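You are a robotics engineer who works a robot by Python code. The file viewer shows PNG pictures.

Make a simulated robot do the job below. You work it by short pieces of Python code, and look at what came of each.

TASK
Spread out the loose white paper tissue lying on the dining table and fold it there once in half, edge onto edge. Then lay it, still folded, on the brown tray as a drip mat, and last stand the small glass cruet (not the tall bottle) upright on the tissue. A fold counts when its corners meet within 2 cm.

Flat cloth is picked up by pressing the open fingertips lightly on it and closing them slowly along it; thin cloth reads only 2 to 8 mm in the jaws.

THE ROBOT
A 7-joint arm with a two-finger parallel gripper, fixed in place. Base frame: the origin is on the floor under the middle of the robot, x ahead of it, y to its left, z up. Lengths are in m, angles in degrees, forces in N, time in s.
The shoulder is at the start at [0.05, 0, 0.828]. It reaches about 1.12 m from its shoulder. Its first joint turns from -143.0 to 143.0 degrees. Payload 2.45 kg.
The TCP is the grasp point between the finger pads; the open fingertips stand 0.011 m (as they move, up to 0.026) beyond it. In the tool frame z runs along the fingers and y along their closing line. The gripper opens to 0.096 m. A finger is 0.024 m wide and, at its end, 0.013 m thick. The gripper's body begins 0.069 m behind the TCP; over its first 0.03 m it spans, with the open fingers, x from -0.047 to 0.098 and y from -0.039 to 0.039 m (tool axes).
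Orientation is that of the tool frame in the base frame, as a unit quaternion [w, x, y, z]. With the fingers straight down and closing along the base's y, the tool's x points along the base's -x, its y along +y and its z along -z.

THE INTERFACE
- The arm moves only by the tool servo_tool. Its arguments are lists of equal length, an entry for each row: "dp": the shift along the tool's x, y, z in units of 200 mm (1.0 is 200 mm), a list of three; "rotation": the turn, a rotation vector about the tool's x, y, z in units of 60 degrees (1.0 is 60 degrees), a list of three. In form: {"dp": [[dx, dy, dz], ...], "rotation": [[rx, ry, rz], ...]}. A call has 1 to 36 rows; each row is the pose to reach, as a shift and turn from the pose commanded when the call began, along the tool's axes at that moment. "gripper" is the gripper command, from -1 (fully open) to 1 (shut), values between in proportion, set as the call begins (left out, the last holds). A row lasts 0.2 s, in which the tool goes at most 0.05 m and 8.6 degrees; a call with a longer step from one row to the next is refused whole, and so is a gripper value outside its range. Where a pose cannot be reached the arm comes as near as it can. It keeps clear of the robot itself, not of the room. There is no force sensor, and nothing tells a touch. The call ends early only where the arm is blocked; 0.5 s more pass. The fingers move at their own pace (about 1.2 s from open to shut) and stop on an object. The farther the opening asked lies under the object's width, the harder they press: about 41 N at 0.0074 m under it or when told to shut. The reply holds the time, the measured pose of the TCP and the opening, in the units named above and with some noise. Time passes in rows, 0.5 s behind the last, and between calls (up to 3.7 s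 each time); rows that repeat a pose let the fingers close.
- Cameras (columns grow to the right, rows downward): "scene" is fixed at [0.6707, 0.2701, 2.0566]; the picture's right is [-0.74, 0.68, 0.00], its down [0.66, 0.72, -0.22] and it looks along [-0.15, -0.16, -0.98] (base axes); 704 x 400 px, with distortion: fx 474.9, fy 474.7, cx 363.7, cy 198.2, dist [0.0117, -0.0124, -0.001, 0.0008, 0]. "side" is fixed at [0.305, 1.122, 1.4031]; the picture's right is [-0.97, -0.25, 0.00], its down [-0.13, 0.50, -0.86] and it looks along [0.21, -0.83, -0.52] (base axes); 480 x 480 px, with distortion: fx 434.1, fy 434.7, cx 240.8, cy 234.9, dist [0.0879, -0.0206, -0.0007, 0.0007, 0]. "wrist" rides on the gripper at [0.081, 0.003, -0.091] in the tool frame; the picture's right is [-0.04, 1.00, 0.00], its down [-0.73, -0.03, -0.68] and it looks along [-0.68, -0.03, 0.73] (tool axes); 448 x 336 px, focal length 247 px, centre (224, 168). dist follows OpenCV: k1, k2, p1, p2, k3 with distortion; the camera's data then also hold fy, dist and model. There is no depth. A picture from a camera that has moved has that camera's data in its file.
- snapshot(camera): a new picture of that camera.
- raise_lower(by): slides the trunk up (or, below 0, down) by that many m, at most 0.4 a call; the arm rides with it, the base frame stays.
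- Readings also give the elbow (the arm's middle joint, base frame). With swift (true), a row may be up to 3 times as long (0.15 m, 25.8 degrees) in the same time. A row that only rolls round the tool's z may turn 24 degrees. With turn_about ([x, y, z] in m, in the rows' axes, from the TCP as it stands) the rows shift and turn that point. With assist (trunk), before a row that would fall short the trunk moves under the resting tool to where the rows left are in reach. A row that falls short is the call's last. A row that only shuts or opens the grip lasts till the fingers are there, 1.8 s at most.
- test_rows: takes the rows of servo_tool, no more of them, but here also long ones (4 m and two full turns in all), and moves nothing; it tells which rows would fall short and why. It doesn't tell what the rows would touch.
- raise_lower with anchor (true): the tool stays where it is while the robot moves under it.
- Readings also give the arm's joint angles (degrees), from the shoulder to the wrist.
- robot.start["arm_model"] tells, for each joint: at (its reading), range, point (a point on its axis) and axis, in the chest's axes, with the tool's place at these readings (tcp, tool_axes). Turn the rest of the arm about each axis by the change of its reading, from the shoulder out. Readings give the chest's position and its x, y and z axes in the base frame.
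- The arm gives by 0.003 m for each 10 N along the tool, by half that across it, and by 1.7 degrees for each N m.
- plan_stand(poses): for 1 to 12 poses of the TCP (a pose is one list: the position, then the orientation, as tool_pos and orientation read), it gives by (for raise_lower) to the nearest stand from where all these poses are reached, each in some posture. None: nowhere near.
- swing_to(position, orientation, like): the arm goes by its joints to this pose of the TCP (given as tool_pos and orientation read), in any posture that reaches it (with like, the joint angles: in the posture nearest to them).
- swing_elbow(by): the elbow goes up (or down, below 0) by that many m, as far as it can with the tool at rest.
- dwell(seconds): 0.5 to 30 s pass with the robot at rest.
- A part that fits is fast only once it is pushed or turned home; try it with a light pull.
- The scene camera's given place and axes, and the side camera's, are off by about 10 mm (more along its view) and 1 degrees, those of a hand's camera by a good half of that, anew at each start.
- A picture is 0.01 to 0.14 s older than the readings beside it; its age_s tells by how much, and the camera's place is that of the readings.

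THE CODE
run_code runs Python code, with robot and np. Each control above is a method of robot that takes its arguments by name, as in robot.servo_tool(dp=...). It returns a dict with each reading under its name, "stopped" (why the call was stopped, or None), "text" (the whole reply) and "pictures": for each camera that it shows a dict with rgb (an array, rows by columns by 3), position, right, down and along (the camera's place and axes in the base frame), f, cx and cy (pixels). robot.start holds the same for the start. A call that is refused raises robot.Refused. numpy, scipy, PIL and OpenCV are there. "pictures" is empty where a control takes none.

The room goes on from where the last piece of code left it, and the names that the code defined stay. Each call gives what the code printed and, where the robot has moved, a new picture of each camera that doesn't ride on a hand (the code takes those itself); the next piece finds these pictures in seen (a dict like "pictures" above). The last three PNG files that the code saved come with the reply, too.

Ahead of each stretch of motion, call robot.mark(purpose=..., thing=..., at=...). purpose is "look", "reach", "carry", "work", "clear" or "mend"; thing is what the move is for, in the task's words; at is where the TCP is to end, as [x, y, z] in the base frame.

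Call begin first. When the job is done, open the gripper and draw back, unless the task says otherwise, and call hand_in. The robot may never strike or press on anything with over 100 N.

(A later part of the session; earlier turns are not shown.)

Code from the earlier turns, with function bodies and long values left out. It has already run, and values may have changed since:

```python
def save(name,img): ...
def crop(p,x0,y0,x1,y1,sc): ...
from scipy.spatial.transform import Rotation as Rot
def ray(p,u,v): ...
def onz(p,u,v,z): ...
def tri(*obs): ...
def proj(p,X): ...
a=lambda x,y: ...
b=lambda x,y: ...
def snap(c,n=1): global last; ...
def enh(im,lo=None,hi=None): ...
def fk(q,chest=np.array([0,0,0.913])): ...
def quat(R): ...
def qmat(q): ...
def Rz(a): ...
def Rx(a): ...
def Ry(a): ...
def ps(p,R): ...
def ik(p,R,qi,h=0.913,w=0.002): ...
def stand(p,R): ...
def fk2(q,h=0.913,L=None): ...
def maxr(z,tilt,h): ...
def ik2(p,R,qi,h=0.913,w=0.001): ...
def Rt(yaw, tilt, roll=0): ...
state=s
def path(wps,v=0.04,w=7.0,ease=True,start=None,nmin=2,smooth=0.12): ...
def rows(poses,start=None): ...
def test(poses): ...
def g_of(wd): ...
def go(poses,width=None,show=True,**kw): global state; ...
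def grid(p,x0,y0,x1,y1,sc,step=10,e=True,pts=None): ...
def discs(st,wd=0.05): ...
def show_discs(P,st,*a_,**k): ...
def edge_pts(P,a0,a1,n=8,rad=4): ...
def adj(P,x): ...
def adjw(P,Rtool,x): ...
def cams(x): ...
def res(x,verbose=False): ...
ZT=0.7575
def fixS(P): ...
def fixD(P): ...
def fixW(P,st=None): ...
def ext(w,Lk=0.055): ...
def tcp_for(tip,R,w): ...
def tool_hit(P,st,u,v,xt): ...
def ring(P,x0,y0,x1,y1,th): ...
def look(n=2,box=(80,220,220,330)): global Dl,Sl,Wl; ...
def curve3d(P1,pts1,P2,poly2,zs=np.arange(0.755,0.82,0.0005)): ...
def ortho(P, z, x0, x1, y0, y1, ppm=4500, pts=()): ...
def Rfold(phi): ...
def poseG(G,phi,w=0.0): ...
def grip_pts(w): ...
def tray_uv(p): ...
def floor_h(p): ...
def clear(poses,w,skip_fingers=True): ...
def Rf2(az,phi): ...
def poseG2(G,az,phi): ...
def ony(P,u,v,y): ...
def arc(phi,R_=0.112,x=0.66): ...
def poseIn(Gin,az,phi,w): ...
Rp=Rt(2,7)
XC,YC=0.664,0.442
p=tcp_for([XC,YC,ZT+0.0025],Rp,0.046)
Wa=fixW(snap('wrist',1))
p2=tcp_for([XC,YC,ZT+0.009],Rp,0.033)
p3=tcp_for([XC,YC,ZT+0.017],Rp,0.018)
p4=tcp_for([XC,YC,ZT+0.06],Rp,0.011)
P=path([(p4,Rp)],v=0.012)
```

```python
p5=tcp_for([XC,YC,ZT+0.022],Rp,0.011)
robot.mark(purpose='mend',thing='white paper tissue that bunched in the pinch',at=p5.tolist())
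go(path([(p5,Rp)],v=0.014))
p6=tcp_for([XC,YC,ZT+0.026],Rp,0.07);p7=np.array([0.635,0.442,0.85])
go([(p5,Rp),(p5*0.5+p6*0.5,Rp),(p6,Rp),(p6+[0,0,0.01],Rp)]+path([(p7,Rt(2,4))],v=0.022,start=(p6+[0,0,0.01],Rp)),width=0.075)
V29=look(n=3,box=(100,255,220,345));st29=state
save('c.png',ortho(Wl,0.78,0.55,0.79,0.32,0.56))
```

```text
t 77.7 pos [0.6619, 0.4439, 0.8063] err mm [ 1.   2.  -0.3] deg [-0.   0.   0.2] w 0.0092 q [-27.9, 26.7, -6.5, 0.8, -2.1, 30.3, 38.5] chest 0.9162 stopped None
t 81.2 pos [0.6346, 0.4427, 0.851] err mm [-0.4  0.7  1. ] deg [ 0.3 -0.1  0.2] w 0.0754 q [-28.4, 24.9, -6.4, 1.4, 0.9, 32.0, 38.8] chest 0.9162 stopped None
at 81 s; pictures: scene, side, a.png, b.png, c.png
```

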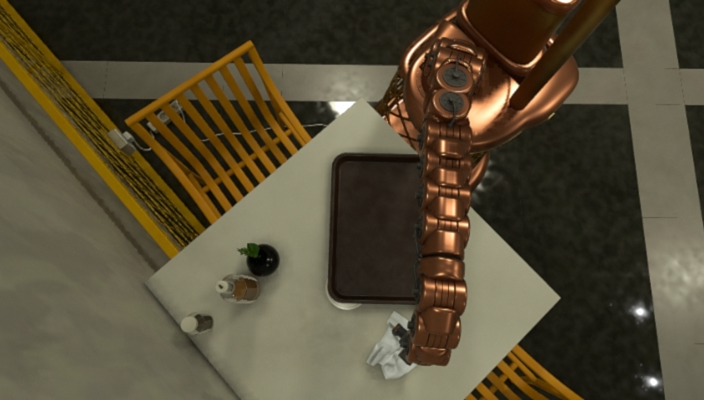

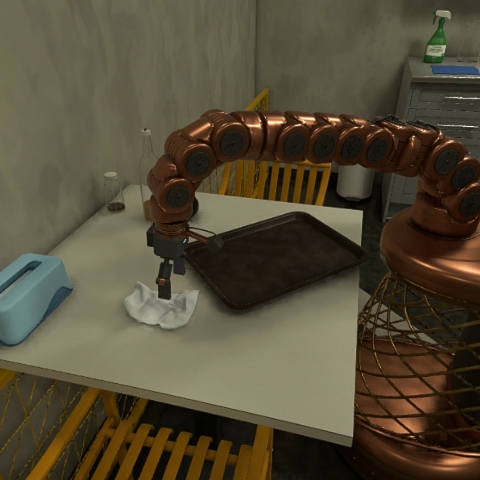

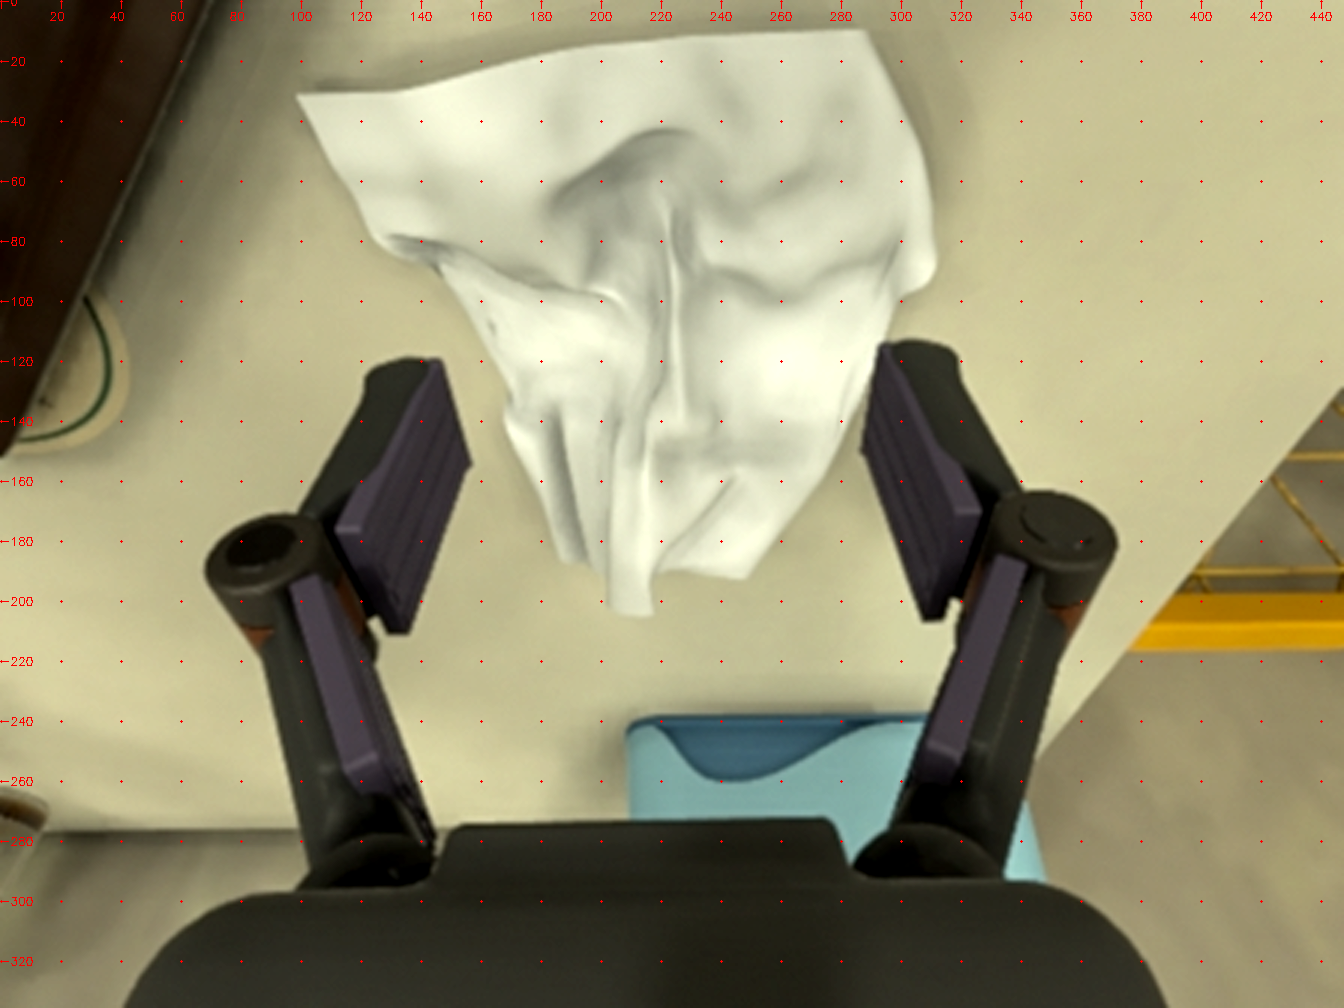

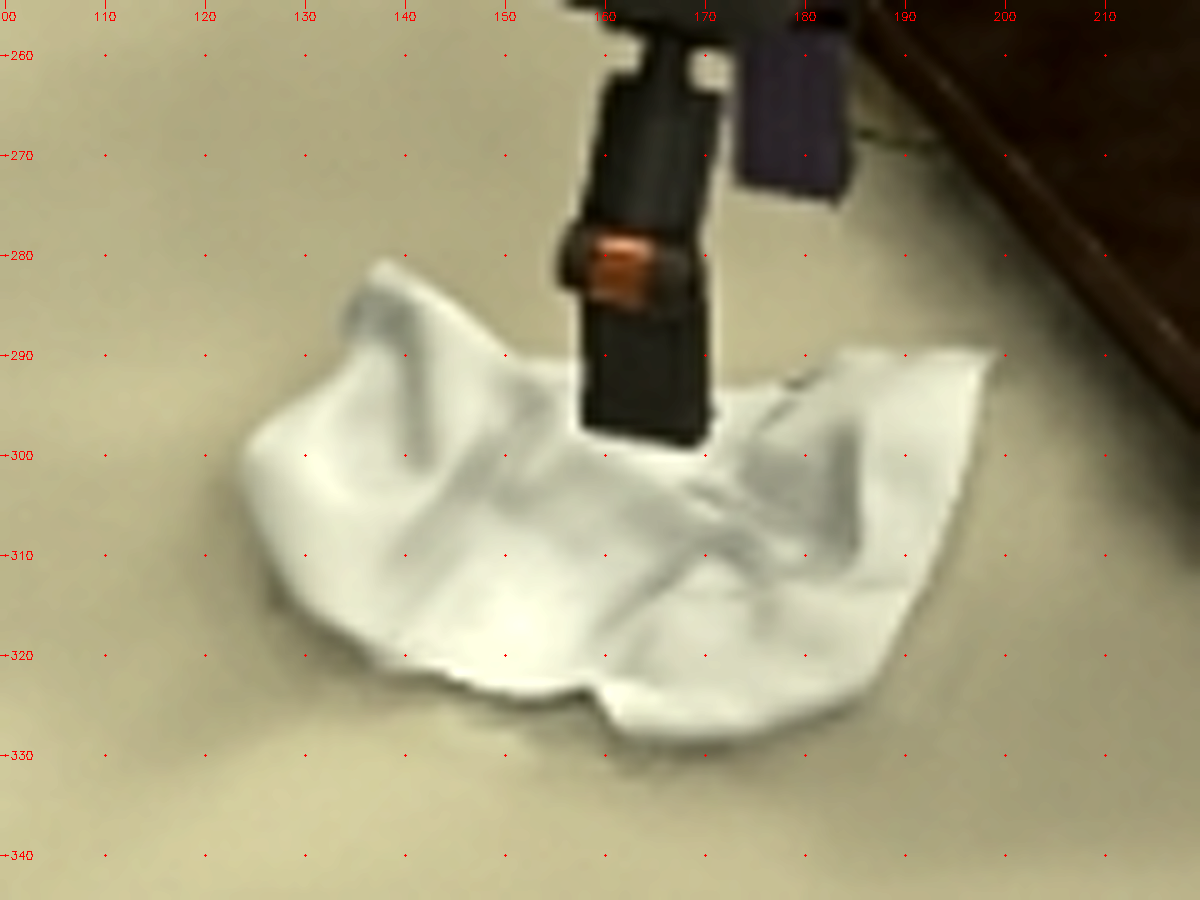

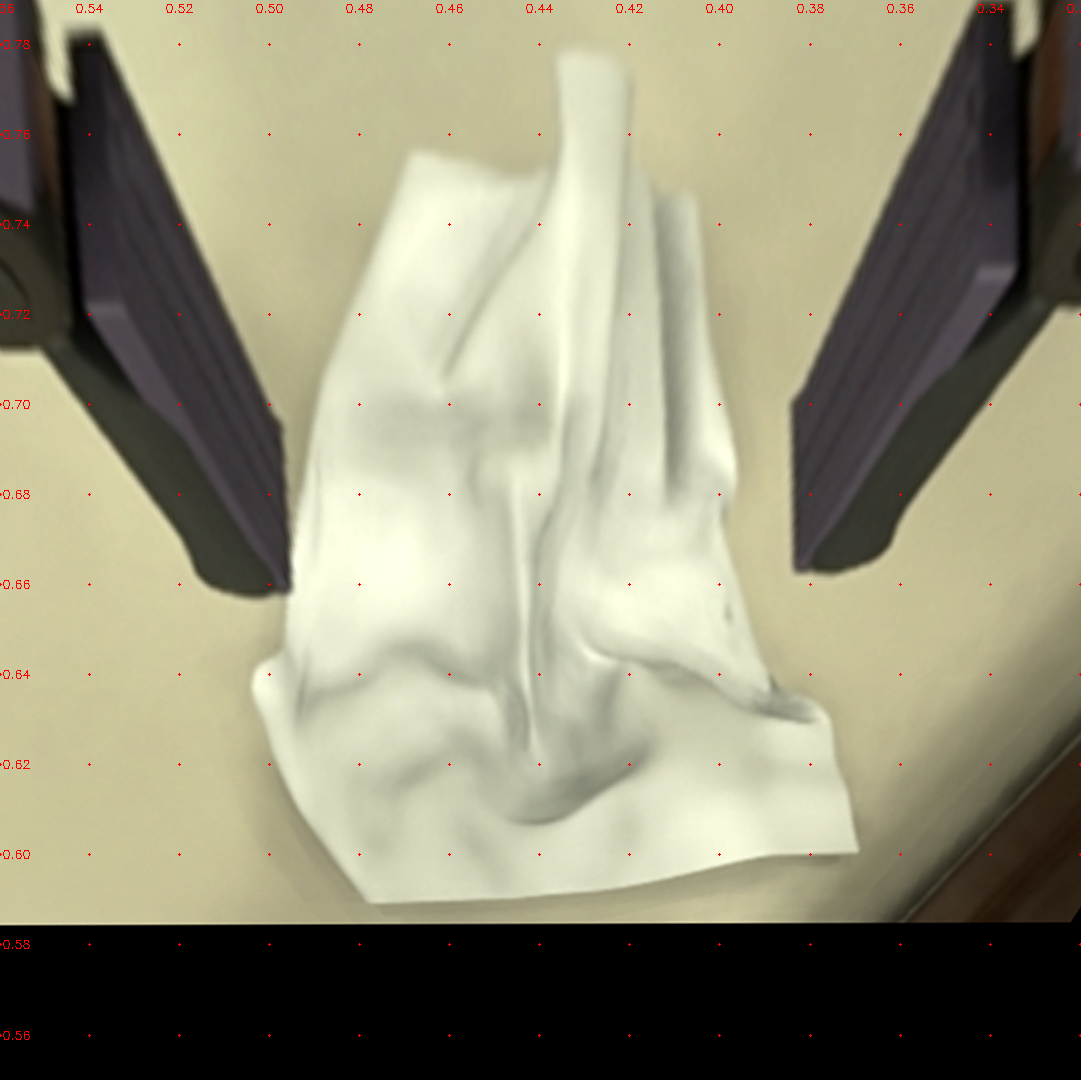

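```python
W29,D29,S29=V29
print('ridge')
for uv,y in [((138,280.5),0.432),((150,291),0.437),((160,298),0.443),((168,303),0.443),((174,307),0.442),((178,310.5),0.442)]: print(ony(D29,*uv,y))
print('far ridge end',tri((W29,209,205),(D29,137.5,280.3)))
print('B',tri((W29,98,31),(D29,199,289.3)),'Cfold',tri((W29,287.5,9.5),(D29,186,324)),'Dfold',tri((W29,248,192.5),(D29,123.8,299.5)))
print('A',onz(W29,186,187,0.765),onz(W29,186,187,0.775))
print('near edge');curve3d(W29,[(98,31),(130,30),(160,23),(190,16),(220,12),(255,10),(287,9.5)],D29,[(199,289.3),(197,297),(195,305),(192.5,312),(189,319),(186,324)])
print('CD boundary');curve3d(W29,[(287,9.5),(300,36),(309,62),(311,88),(299,98),(290,122),(275,155),(262,173),(248,192)],D29,[(186,324),(178,327),(170,328.7),(162,328),(159,323.2),(153,324.5),(146,322.5),(138,321),(130,315),(125.5,307),(123.8,299.5)])
save('a.png',grid(W29,85,0,325,215,5,step=10))
save('b.png',ortho(S29,0.775,0.55,0.79,0.32,0.56))
```

```text
ridge
[0.7228 0.432  0.816 ]
[0.6941 0.437  0.7961]
[0.6687 0.443  0.7863]
[0.6508 0.443  0.7759]
[0.6378 0.442  0.7664]
[0.629  0.442  0.7583]
far ridge end (array([0.7251, 0.4306, 0.816 ]), [0.0007874783571378904, 0.0007874783571375836])
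B (array([0.6085, 0.3594, 0.7584]), [0.0007896945533846377, 0.0007896945533849457]) Cfold (array([0.5941, 0.4823, 0.7624]), [0.00019709127331158155, 0.000197091273311558]) Dfold (array([0.7432, 0.4676, 0.7882]), [0.0014056108616527084, 0.001405610861652717])
A [0.7654 0.4014 0.765 ] [0.7529 0.4037 0.775 ]
near edge
(98, 31) [0.6078 0.3592 0.758 ] 0.69
(130, 30) [0.608  0.3797 0.7555] 0.64
(160, 23) [0.5983 0.4047 0.7735] 0.49
(190, 16) [0.5997 0.4209 0.755 ] 0.12
(220, 12) [0.5969 0.4405 0.7565] 0.01
(255, 10) [0.5949 0.4624 0.76  ] 0.03
(287, 9.5) [0.5935 0.4815 0.764 ] 0.04
CD boundary
(287, 9.5) [0.594 0.482 0.762] 0.22
(300, 36) [0.6098 0.494  0.7605] 0.07
(309, 62) [0.6266 0.504  0.762 ] 0.06
(311, 88) [0.6416 0.507  0.7715] 0.02
(299, 98) [0.6526 0.5017 0.767 ] 0.06
(290, 122) [0.6777 0.5002 0.764 ] 0.05
(275, 155) [0.7142 0.4925 0.767 ] 0.09
(262, 173) [0.7312 0.4811 0.775 ] 0.08
(248, 192) [0.7436 0.4671 0.789 ] 1.08
at 81 s; pictures: a.png, b.png
```

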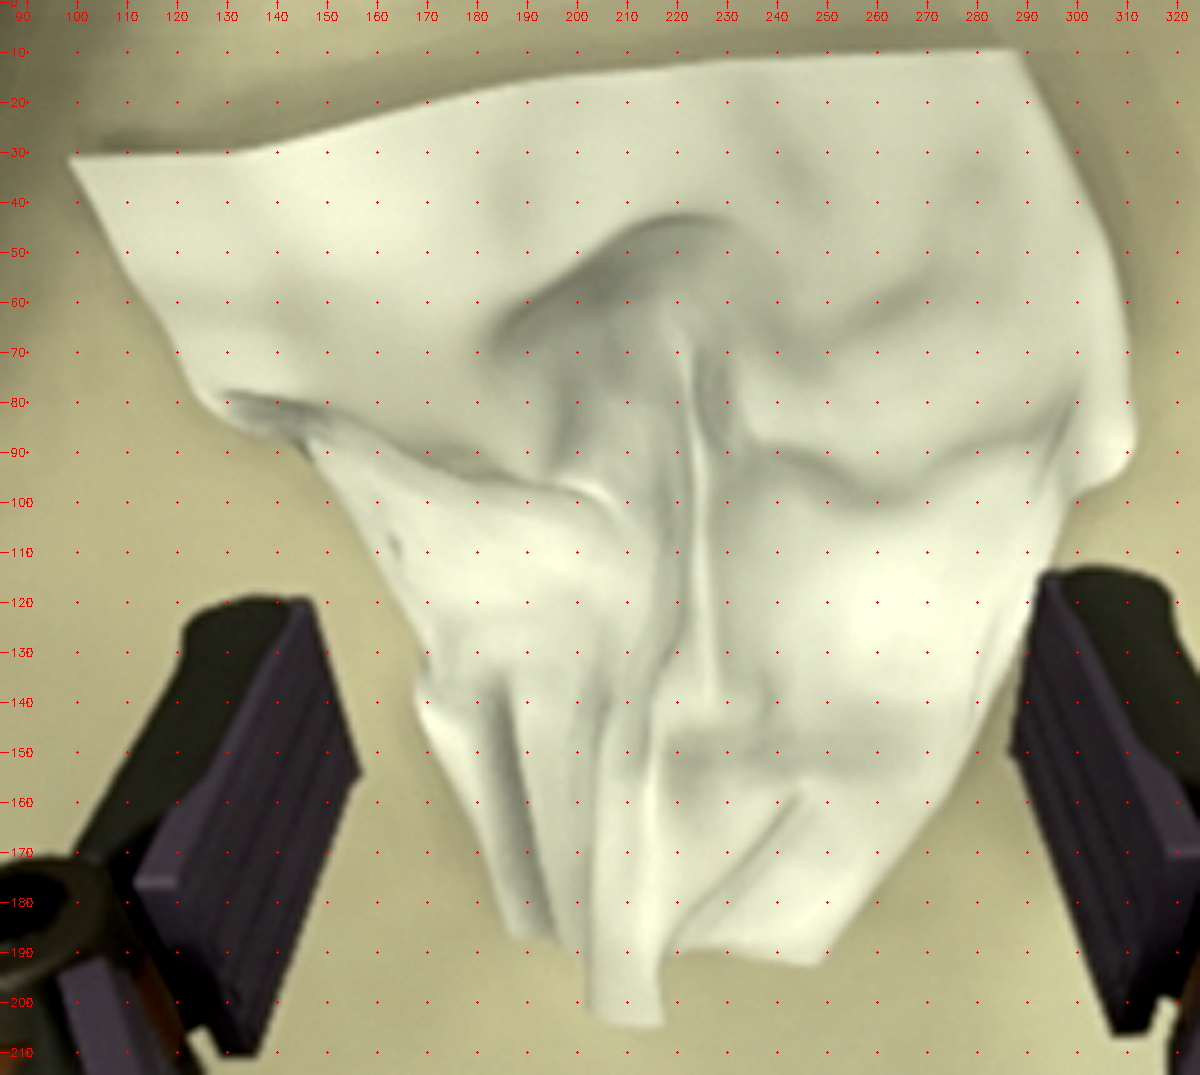

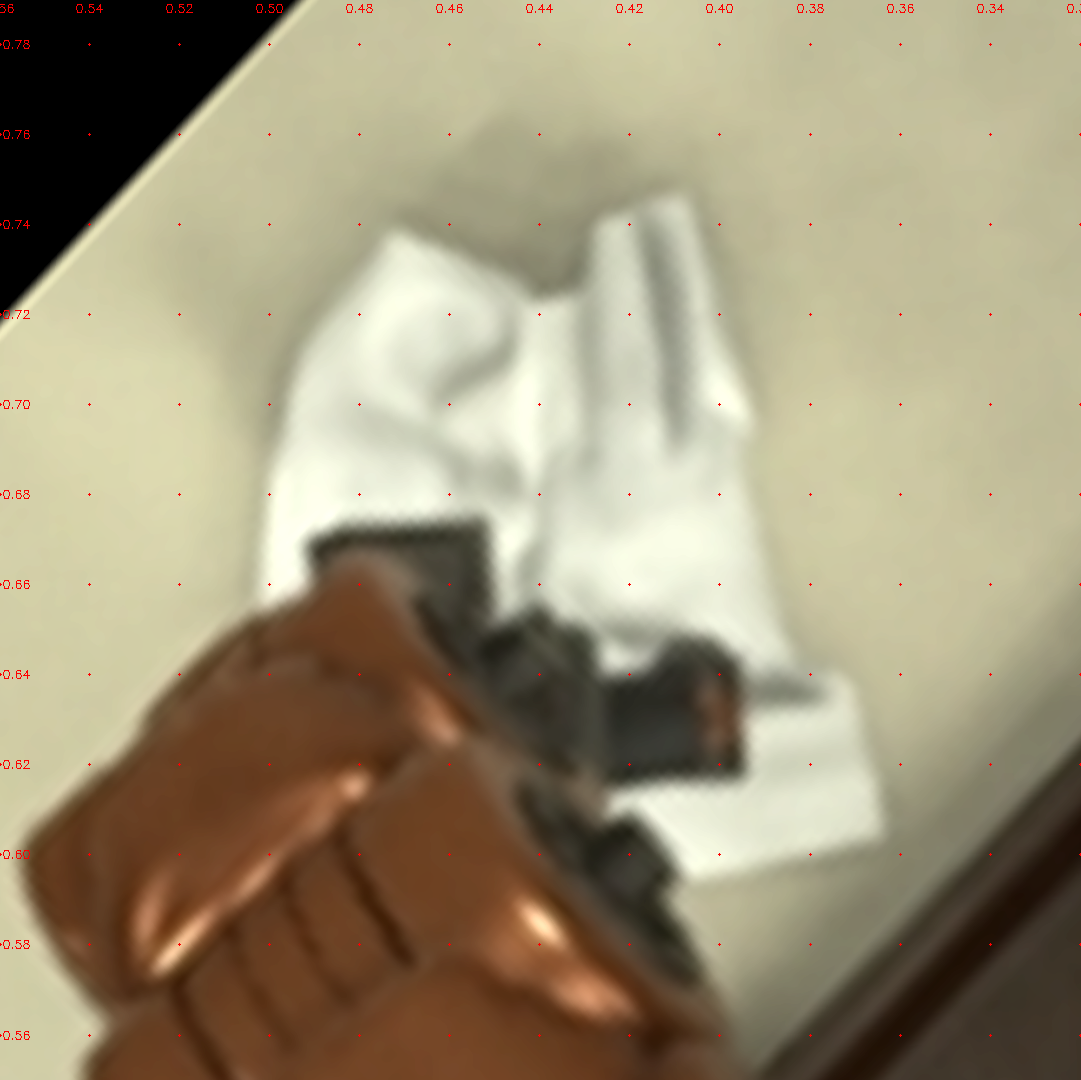

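```python
Rr=Rt(2,14)
Gr=np.array([0.674,0.4425,ZT+0.0125])
pr=Gr-Rr[:,2]*0.025
YW=128
axr=Rz(2)@np.array([1,0,0.])
def Rroll(yw,phi): return Rz(yw)@Rot.from_rotvec(-axr*np.radians(phi)).as_matrix()@Rr
def poseR(G,yw,phi):
    R=Rroll(yw,phi);return (np.array(G)-R[:,2]*0.0245,R)
P0=path([(pr+[-0.004,0,0.03],Rr),(pr,Rr)],v=0.018)
P1=path([poseR([0.665,0.445,ZT+0.045],8,0),poseR([0.625,0.455,ZT+0.07],70,8),poseR([0.595,0.45,ZT+0.08],118,40),poseR([0.59,0.445,ZT+0.078],YW,78)],v=0.025,w=8.2,start=P0[-1])
P2=path([poseR([0.583,0.438,ZT+0.058],YW,74),poseR([0.575,0.43,ZT+0.036],YW,62)],v=0.01,w=5,start=P1[-1])
print(len(P0),len(P1),len(P2),test(P0+P1),test(P0[-1:]+P1+P2))
q=np.array(state['joint angles']);cl=clear(P0+P1+P2,0.004)
for k,((p,R),c) in enumerate(zip(P0+P1+P2,cl)):
    q,e,ea=ik2(p,R,q,0.916,w=0.01);pts=fk2(q,0.916)[2]
    if k%2==0:print(q.round(0),round(e,4),'hubs z',pts[10:13,2].round(3),R[:,2].round(2),c)
```

```text
6 23 7 every row is in reach every row is in reach
[-28.  25.  -6.   1.  -0.  32.  39.] 0.0 hubs z [1.14  1.114 1.058] [ 0.1  0.  -1. ] (103, (0.014, -0.01, -0.015))
[-24.  24. -10.   4.  -3.  27.  42.] 0.0 hubs z [1.119 1.089 1.034] [ 0.22  0.01 -0.97] (81, (0.014, -0.01, -0.015))
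[-22.  25. -11.   4.  -4.  26.  43.] 0.0 hubs z [1.094 1.062 1.006] [ 0.24  0.01 -0.97] (54, (0.014, -0.01, -0.015))
[-22.  25. -12.   4.  -3.  25.  41.] 0.0 hubs z [1.098 1.065 1.01 ] [ 0.24  0.02 -0.97] (58, (0.014, -0.01, -0.015))
[-19.  23. -14.   5.   2.  25.  30.] 0.0 hubs z [1.123 1.091 1.036] [ 0.24  0.06 -0.97] (84, (0.014, 0.023, -0.015))
[-15.  22. -16.   7.   7.  24.  13.] 0.0 hubs z [1.132 1.099 1.045] [ 0.24  0.1  -0.96] (92, (0.014, 0.023, -0.015))
[-11.  21. -19.   7.  13.  23.  -3.] 0.0 hubs z [1.138 1.104 1.05 ] [ 0.24  0.14 -0.96] (97, (0.014, 0.023, -0.015))
[ -8.  20. -21.   7.  18.  23. -21.] 0.0 hubs z [1.141 1.107 1.053] [ 0.22  0.17 -0.96] (100, (0.014, 0.023, -0.015))
[ -1.  18. -26.   9.  27.  20. -37.] 0.0 hubs z [1.139 1.105 1.051] [ 0.25  0.22 -0.94] (100, (0.014, 0.023, -0.015))
[ 11.  14. -35.  10.  49.  16. -58.] 0.0001 hubs z [1.127 1.093 1.042] [ 0.34  0.3  -0.89] (97, (0.014, 0.023, -0.015))
[  4.  11. -36.  16.  81.  13. -99.] 0.0001 hubs z [1.116 1.078 1.03 ] [ 0.4   0.4  -0.82] (94, (0.014, 0.023, -0.015))
[  -2.   10.  -36.   20.  111.   13. -142.] 0.0 hubs z [1.101 1.062 1.014] [ 0.42  0.51 -0.75] (92, (0.014, 0.023, -0.015))
[  -8.    9.  -36.   24.  140.   14. -172.] 0.013 hubs z [1.079 1.039 0.995] [ 0.52  0.64 -0.56] (73, (0.012, 0.025, -0.041))
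[  -6.    9.  -36.   23.  140.   14. -172.] 0.0499 hubs z [1.088 1.05  1.009] [ 0.57  0.75 -0.33] (53, (0.012, 0.025, -0.041))
[  -4.    9.  -36.   22.  139.   14. -172.] 0.0698 hubs z [1.092 1.055 1.016] [ 0.57  0.8  -0.2 ] (42, (0.012, 0.025, -0.041))
[  -4.   10.  -36.   22.  139.   14. -172.] 0.0682 hubs z [1.088 1.049 1.009] [ 0.57  0.79 -0.23] (35, (0.012, 0.025, -0.041))
[  -5.   10.  -36.   23.  137.   14. -172.] 0.0609 hubs z [1.078 1.038 0.995] [ 0.55  0.77 -0.32] (22, (0.014, 0.023, -0.027))
[  -5.   10.  -36.   23.  135.   14. -172.] 0.0482 hubs z [1.069 1.026 0.981] [ 0.51  0.74 -0.43] (10, (0.014, 0.023, -0.015))
at 81 s; pictures: scene, side
```

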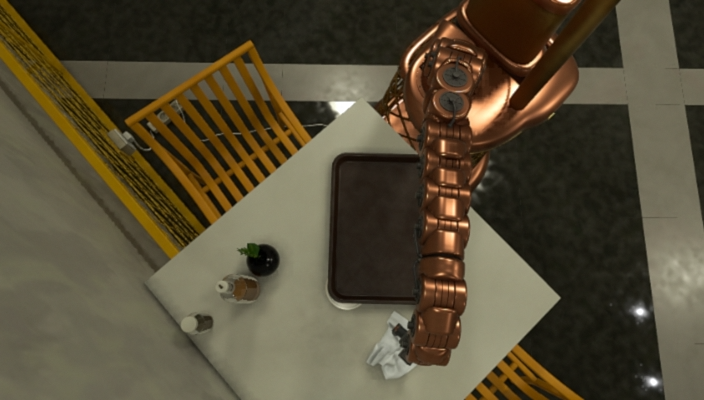

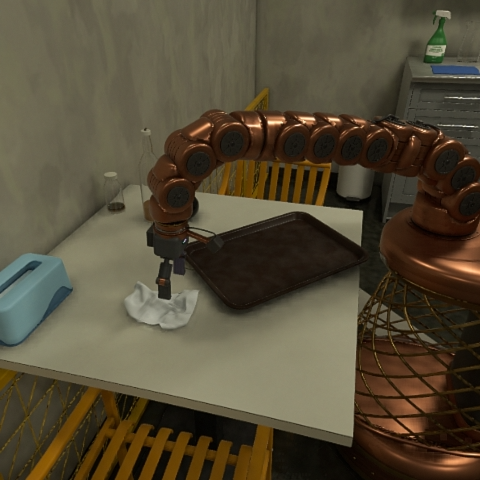

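```python
import inspect
Wl,Dl,Sl=look(4)
save('c.png',crop(Sl,0,0,704,400,2))
```

```text
at 81 s; pictures: a.png, b.png, c.png
```

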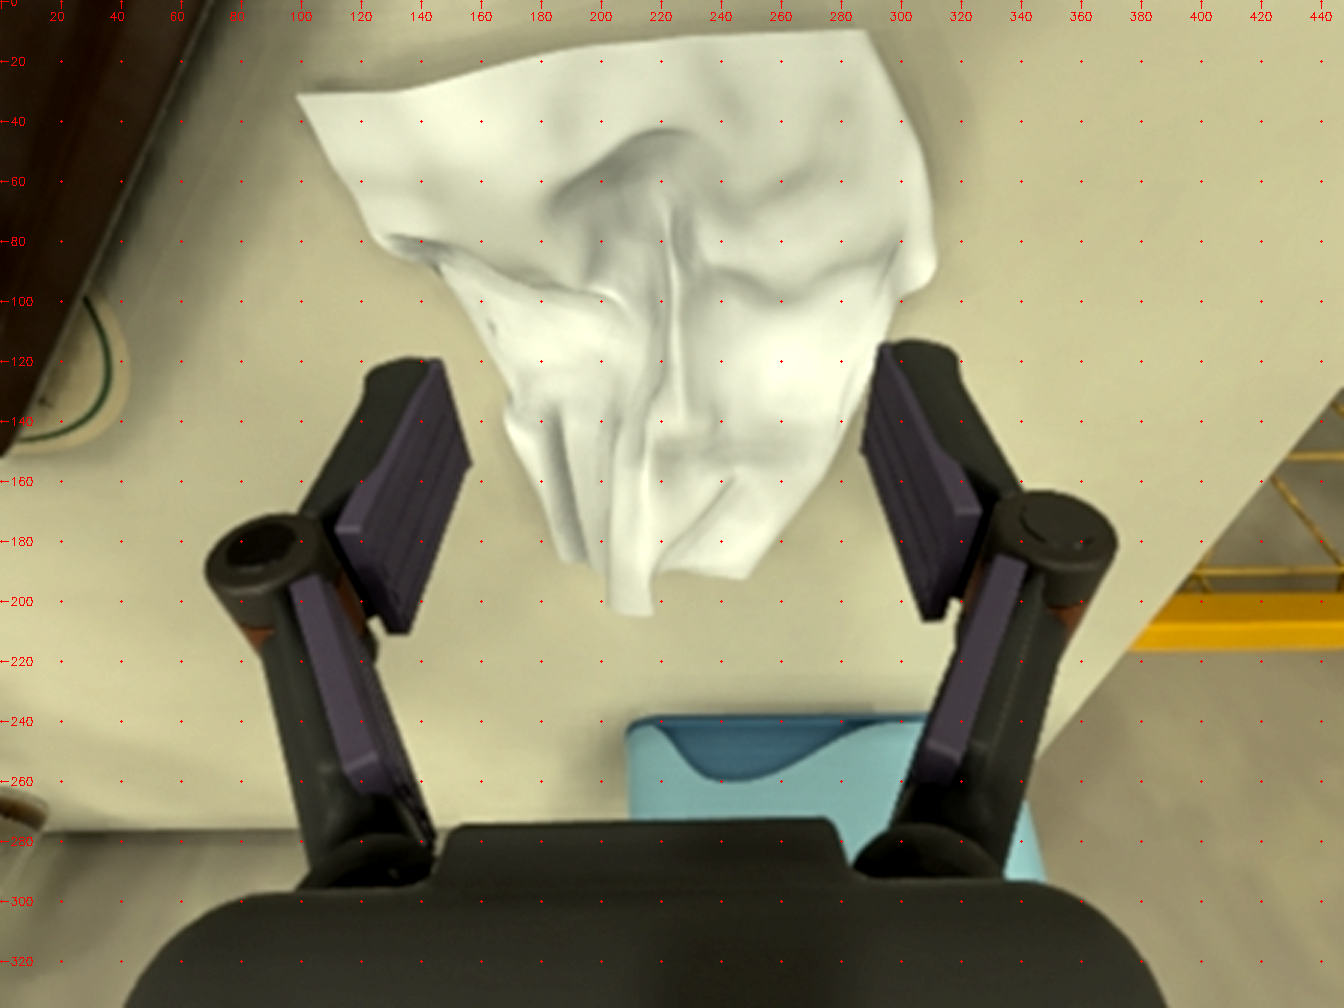

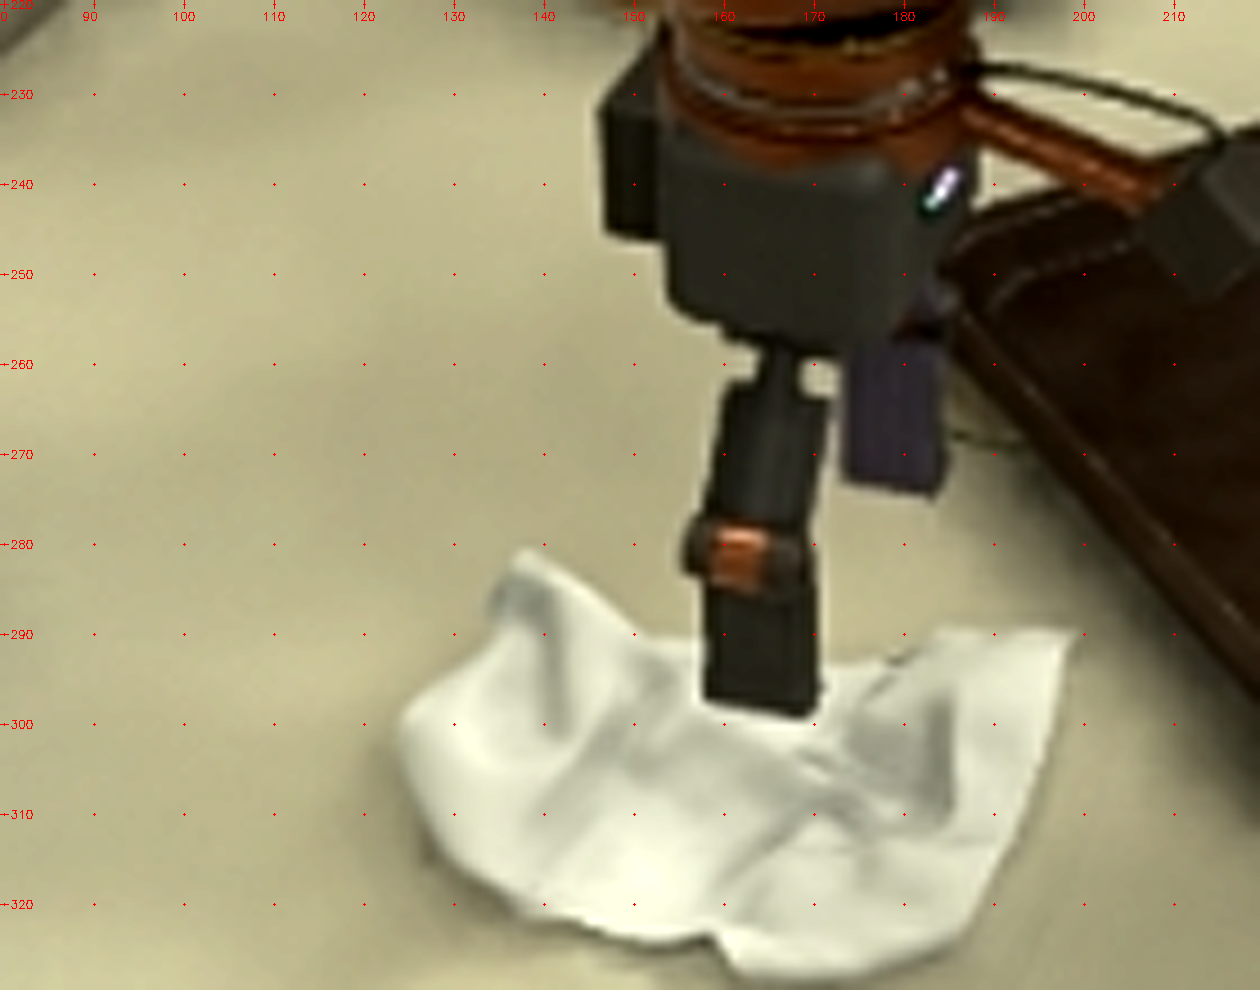

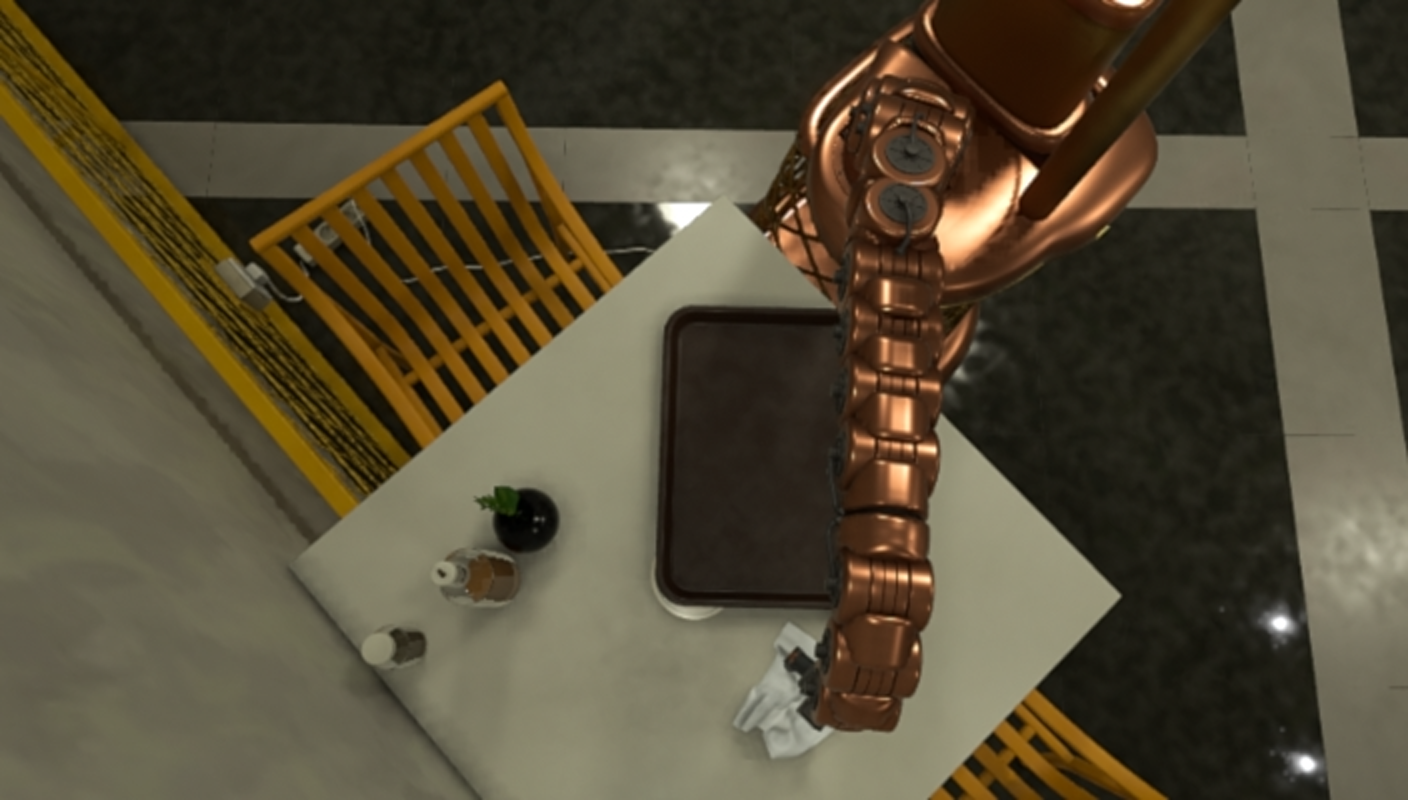

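```python
robot.mark(purpose='reach',thing='white paper tissue (ridge of the fold)',at=[0.668,0.442,0.794])
go(P0)
go([P0[-1]],gripper=1.0)
Wl,Dl,Sl=look(2)
```

```text
t 82.8 pos [0.6691, 0.4444, 0.7927] err mm [ 1.1  2.1 -1.6] deg [-0.1 -0.   0.1] w 0.0754 q [-27.2, 24.7, -8.1, 5.0, -5.1, 24.9, 42.0] chest 0.9162 stopped None
t 84.6 pos [0.6694, 0.4442, 0.7935] err mm [ 1.4  1.9 -0.8] deg [-0.1 -0.   0.1] w 0.0014 q [-27.2, 24.8, -8.1, 4.9, -5.2, 25.0, 42.0] chest 0.9162 stopped None
at 85 s; pictures: scene, side, a.png, b.png
```

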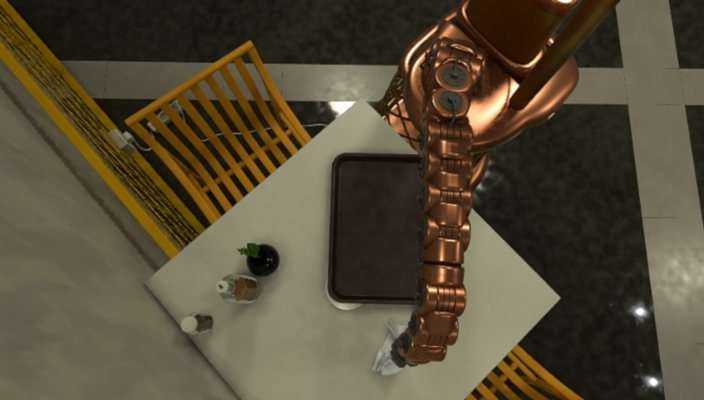

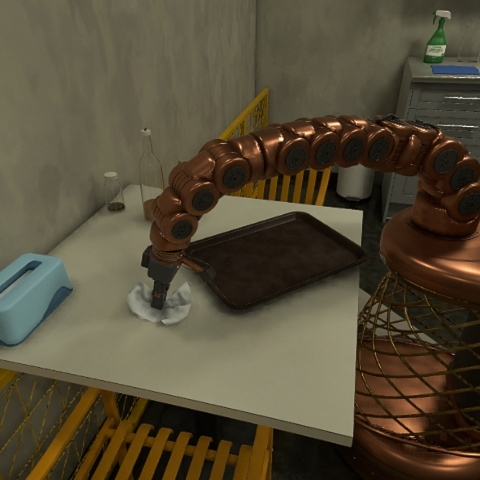

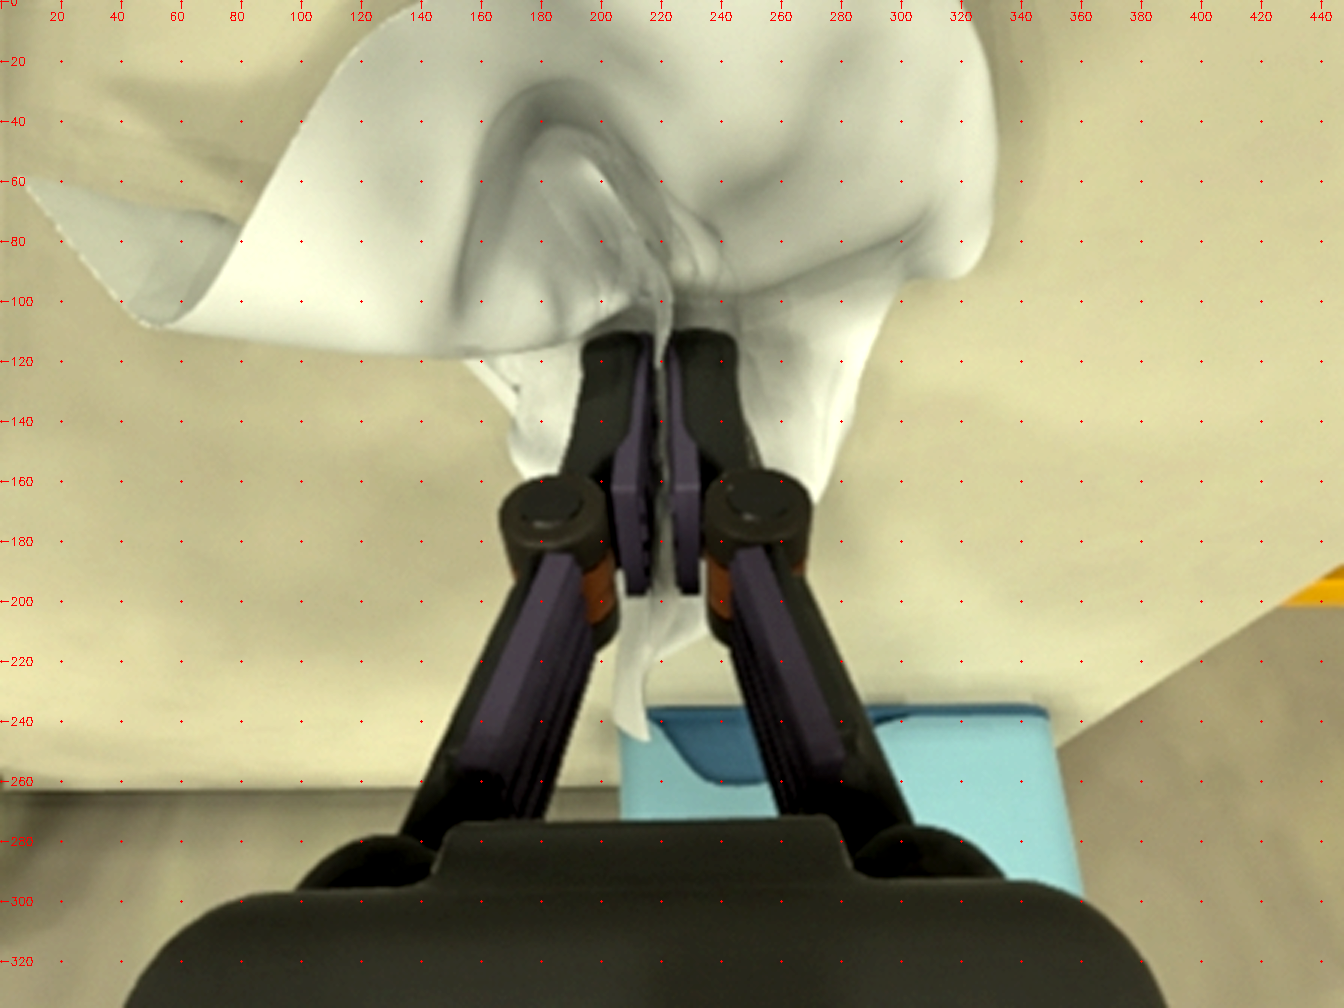

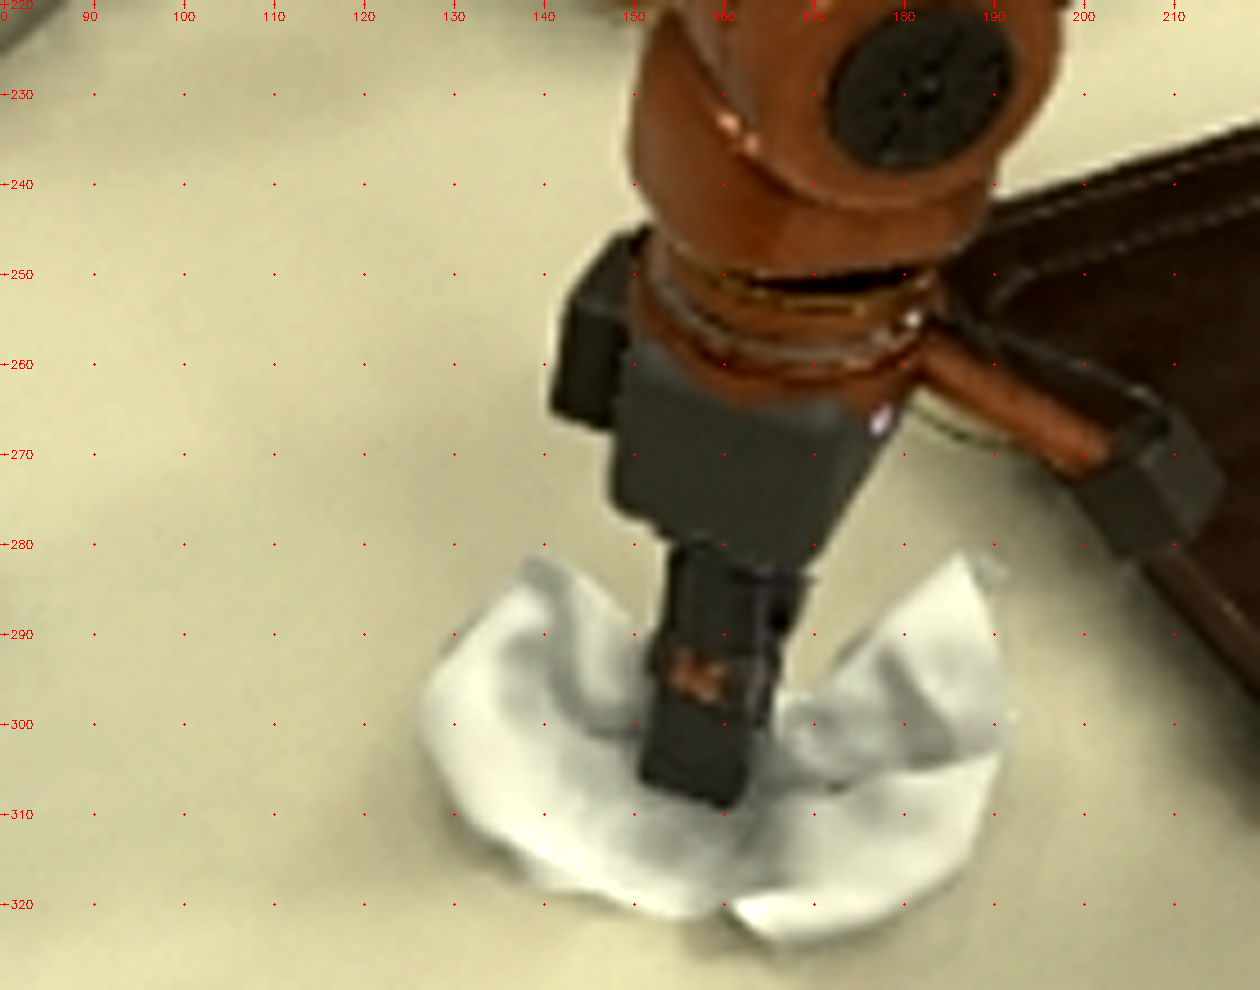

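```python
robot.mark(purpose='work',thing='white paper tissue (lay it over on one wing)',at=[0.563,0.412,0.805])
go(P1[:10])
Wl,Dl,Sl=look(2,box=(90,200,250,340))
```

```text
t 87.1 pos [0.6194, 0.4514, 0.8519] err mm [-1.   1.   0.9] deg [ 0.  -0.1  0.1] w 0.0014 q [-20.9, 19.0, -12.4, 10.9, 14.7, 20.3, -33.8] chest 0.9162 stopped None
at 88 s; pictures: scene, side, a.png, b.png
```

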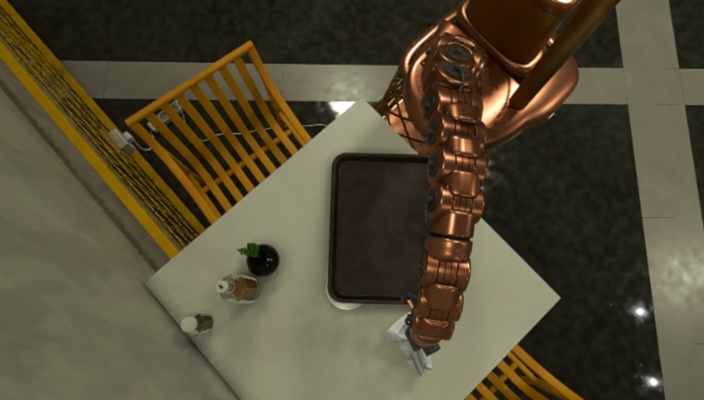

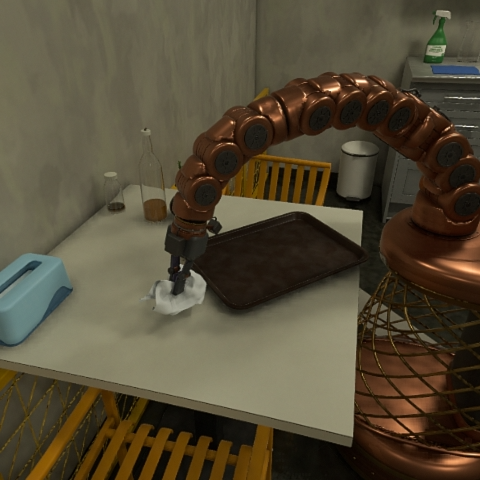

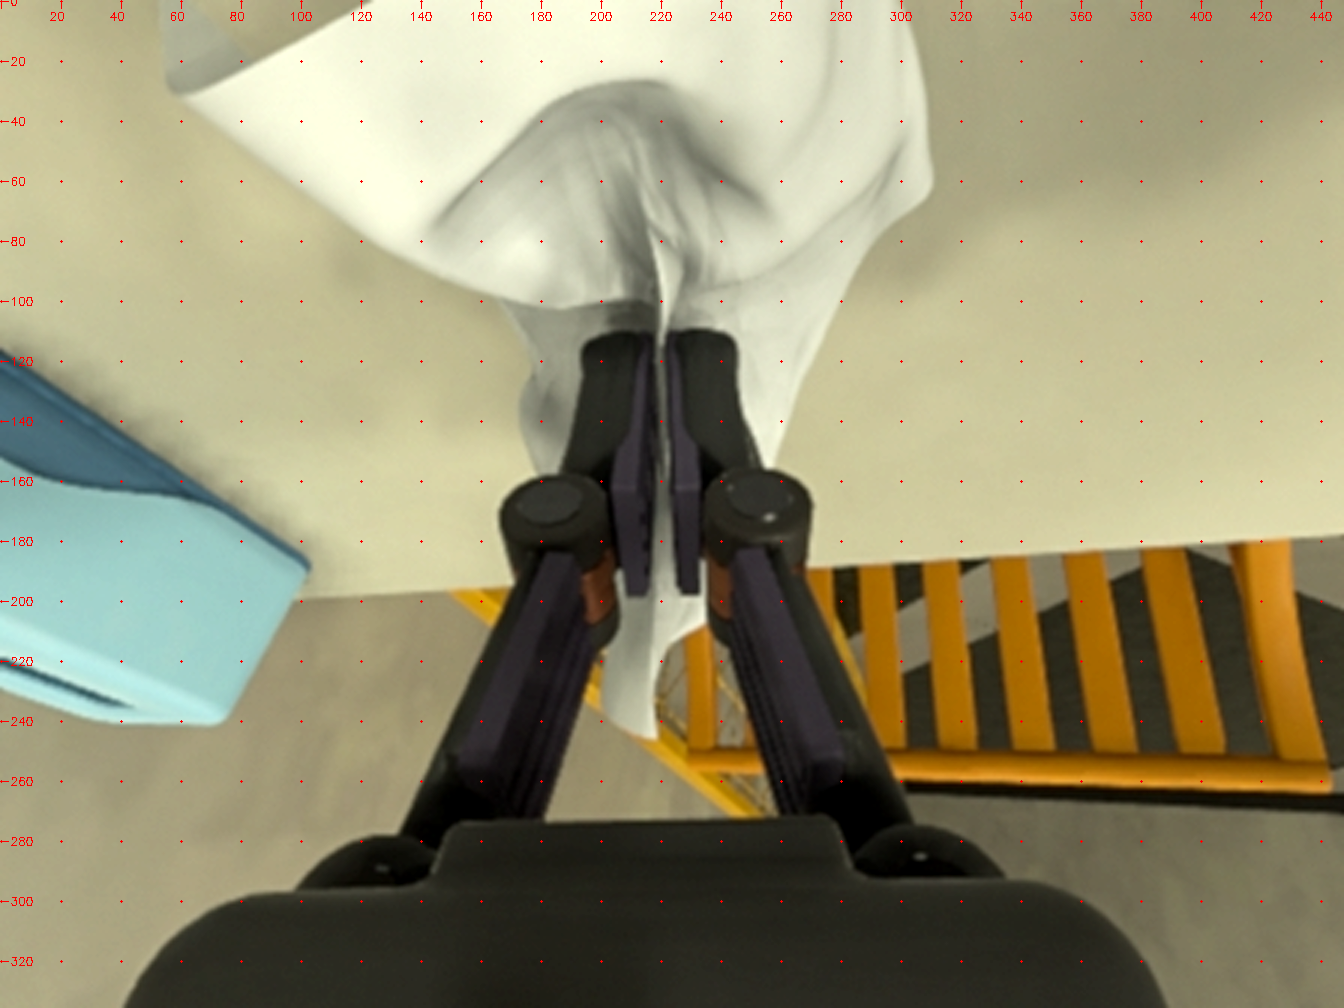

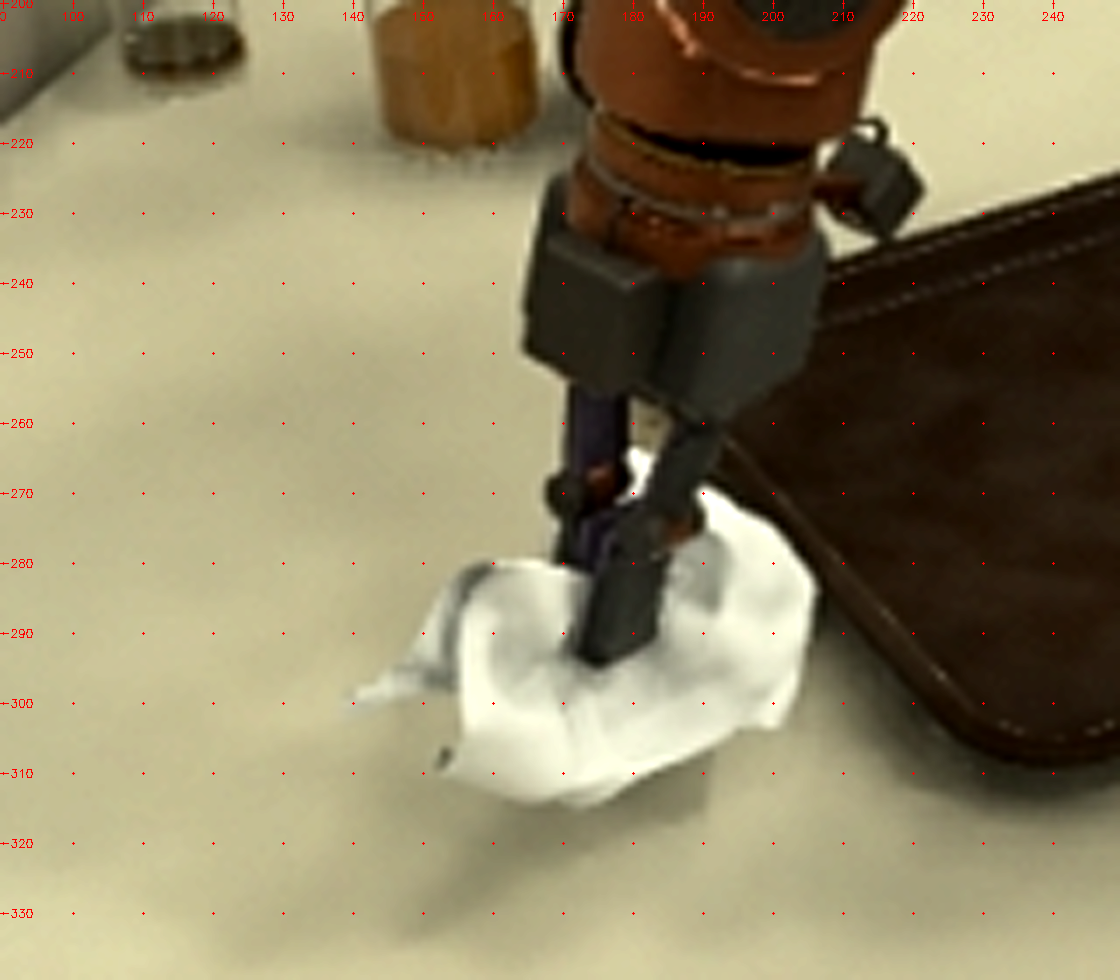

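```python
print(test(P1[10:]))
go(P1[10:])
Wl,Dl,Sl=look(2,box=(110,200,270,350))
save('c.png',grid(Sl,350,270,490,400,8))
```

```text
every row is in reach
t 90.8 pos [0.5756, 0.4254, 0.839] err mm [-0.4 -0.1 -1.4] deg [-0.1  0.4  0.1] w 0.0014 q [-39.0, 15.8, 27.8, 30.6, -50.1, -17.4, -111.6] chest 0.9162 stopped None
at 91 s; pictures: scene, side, a.png, b.png, c.png
```

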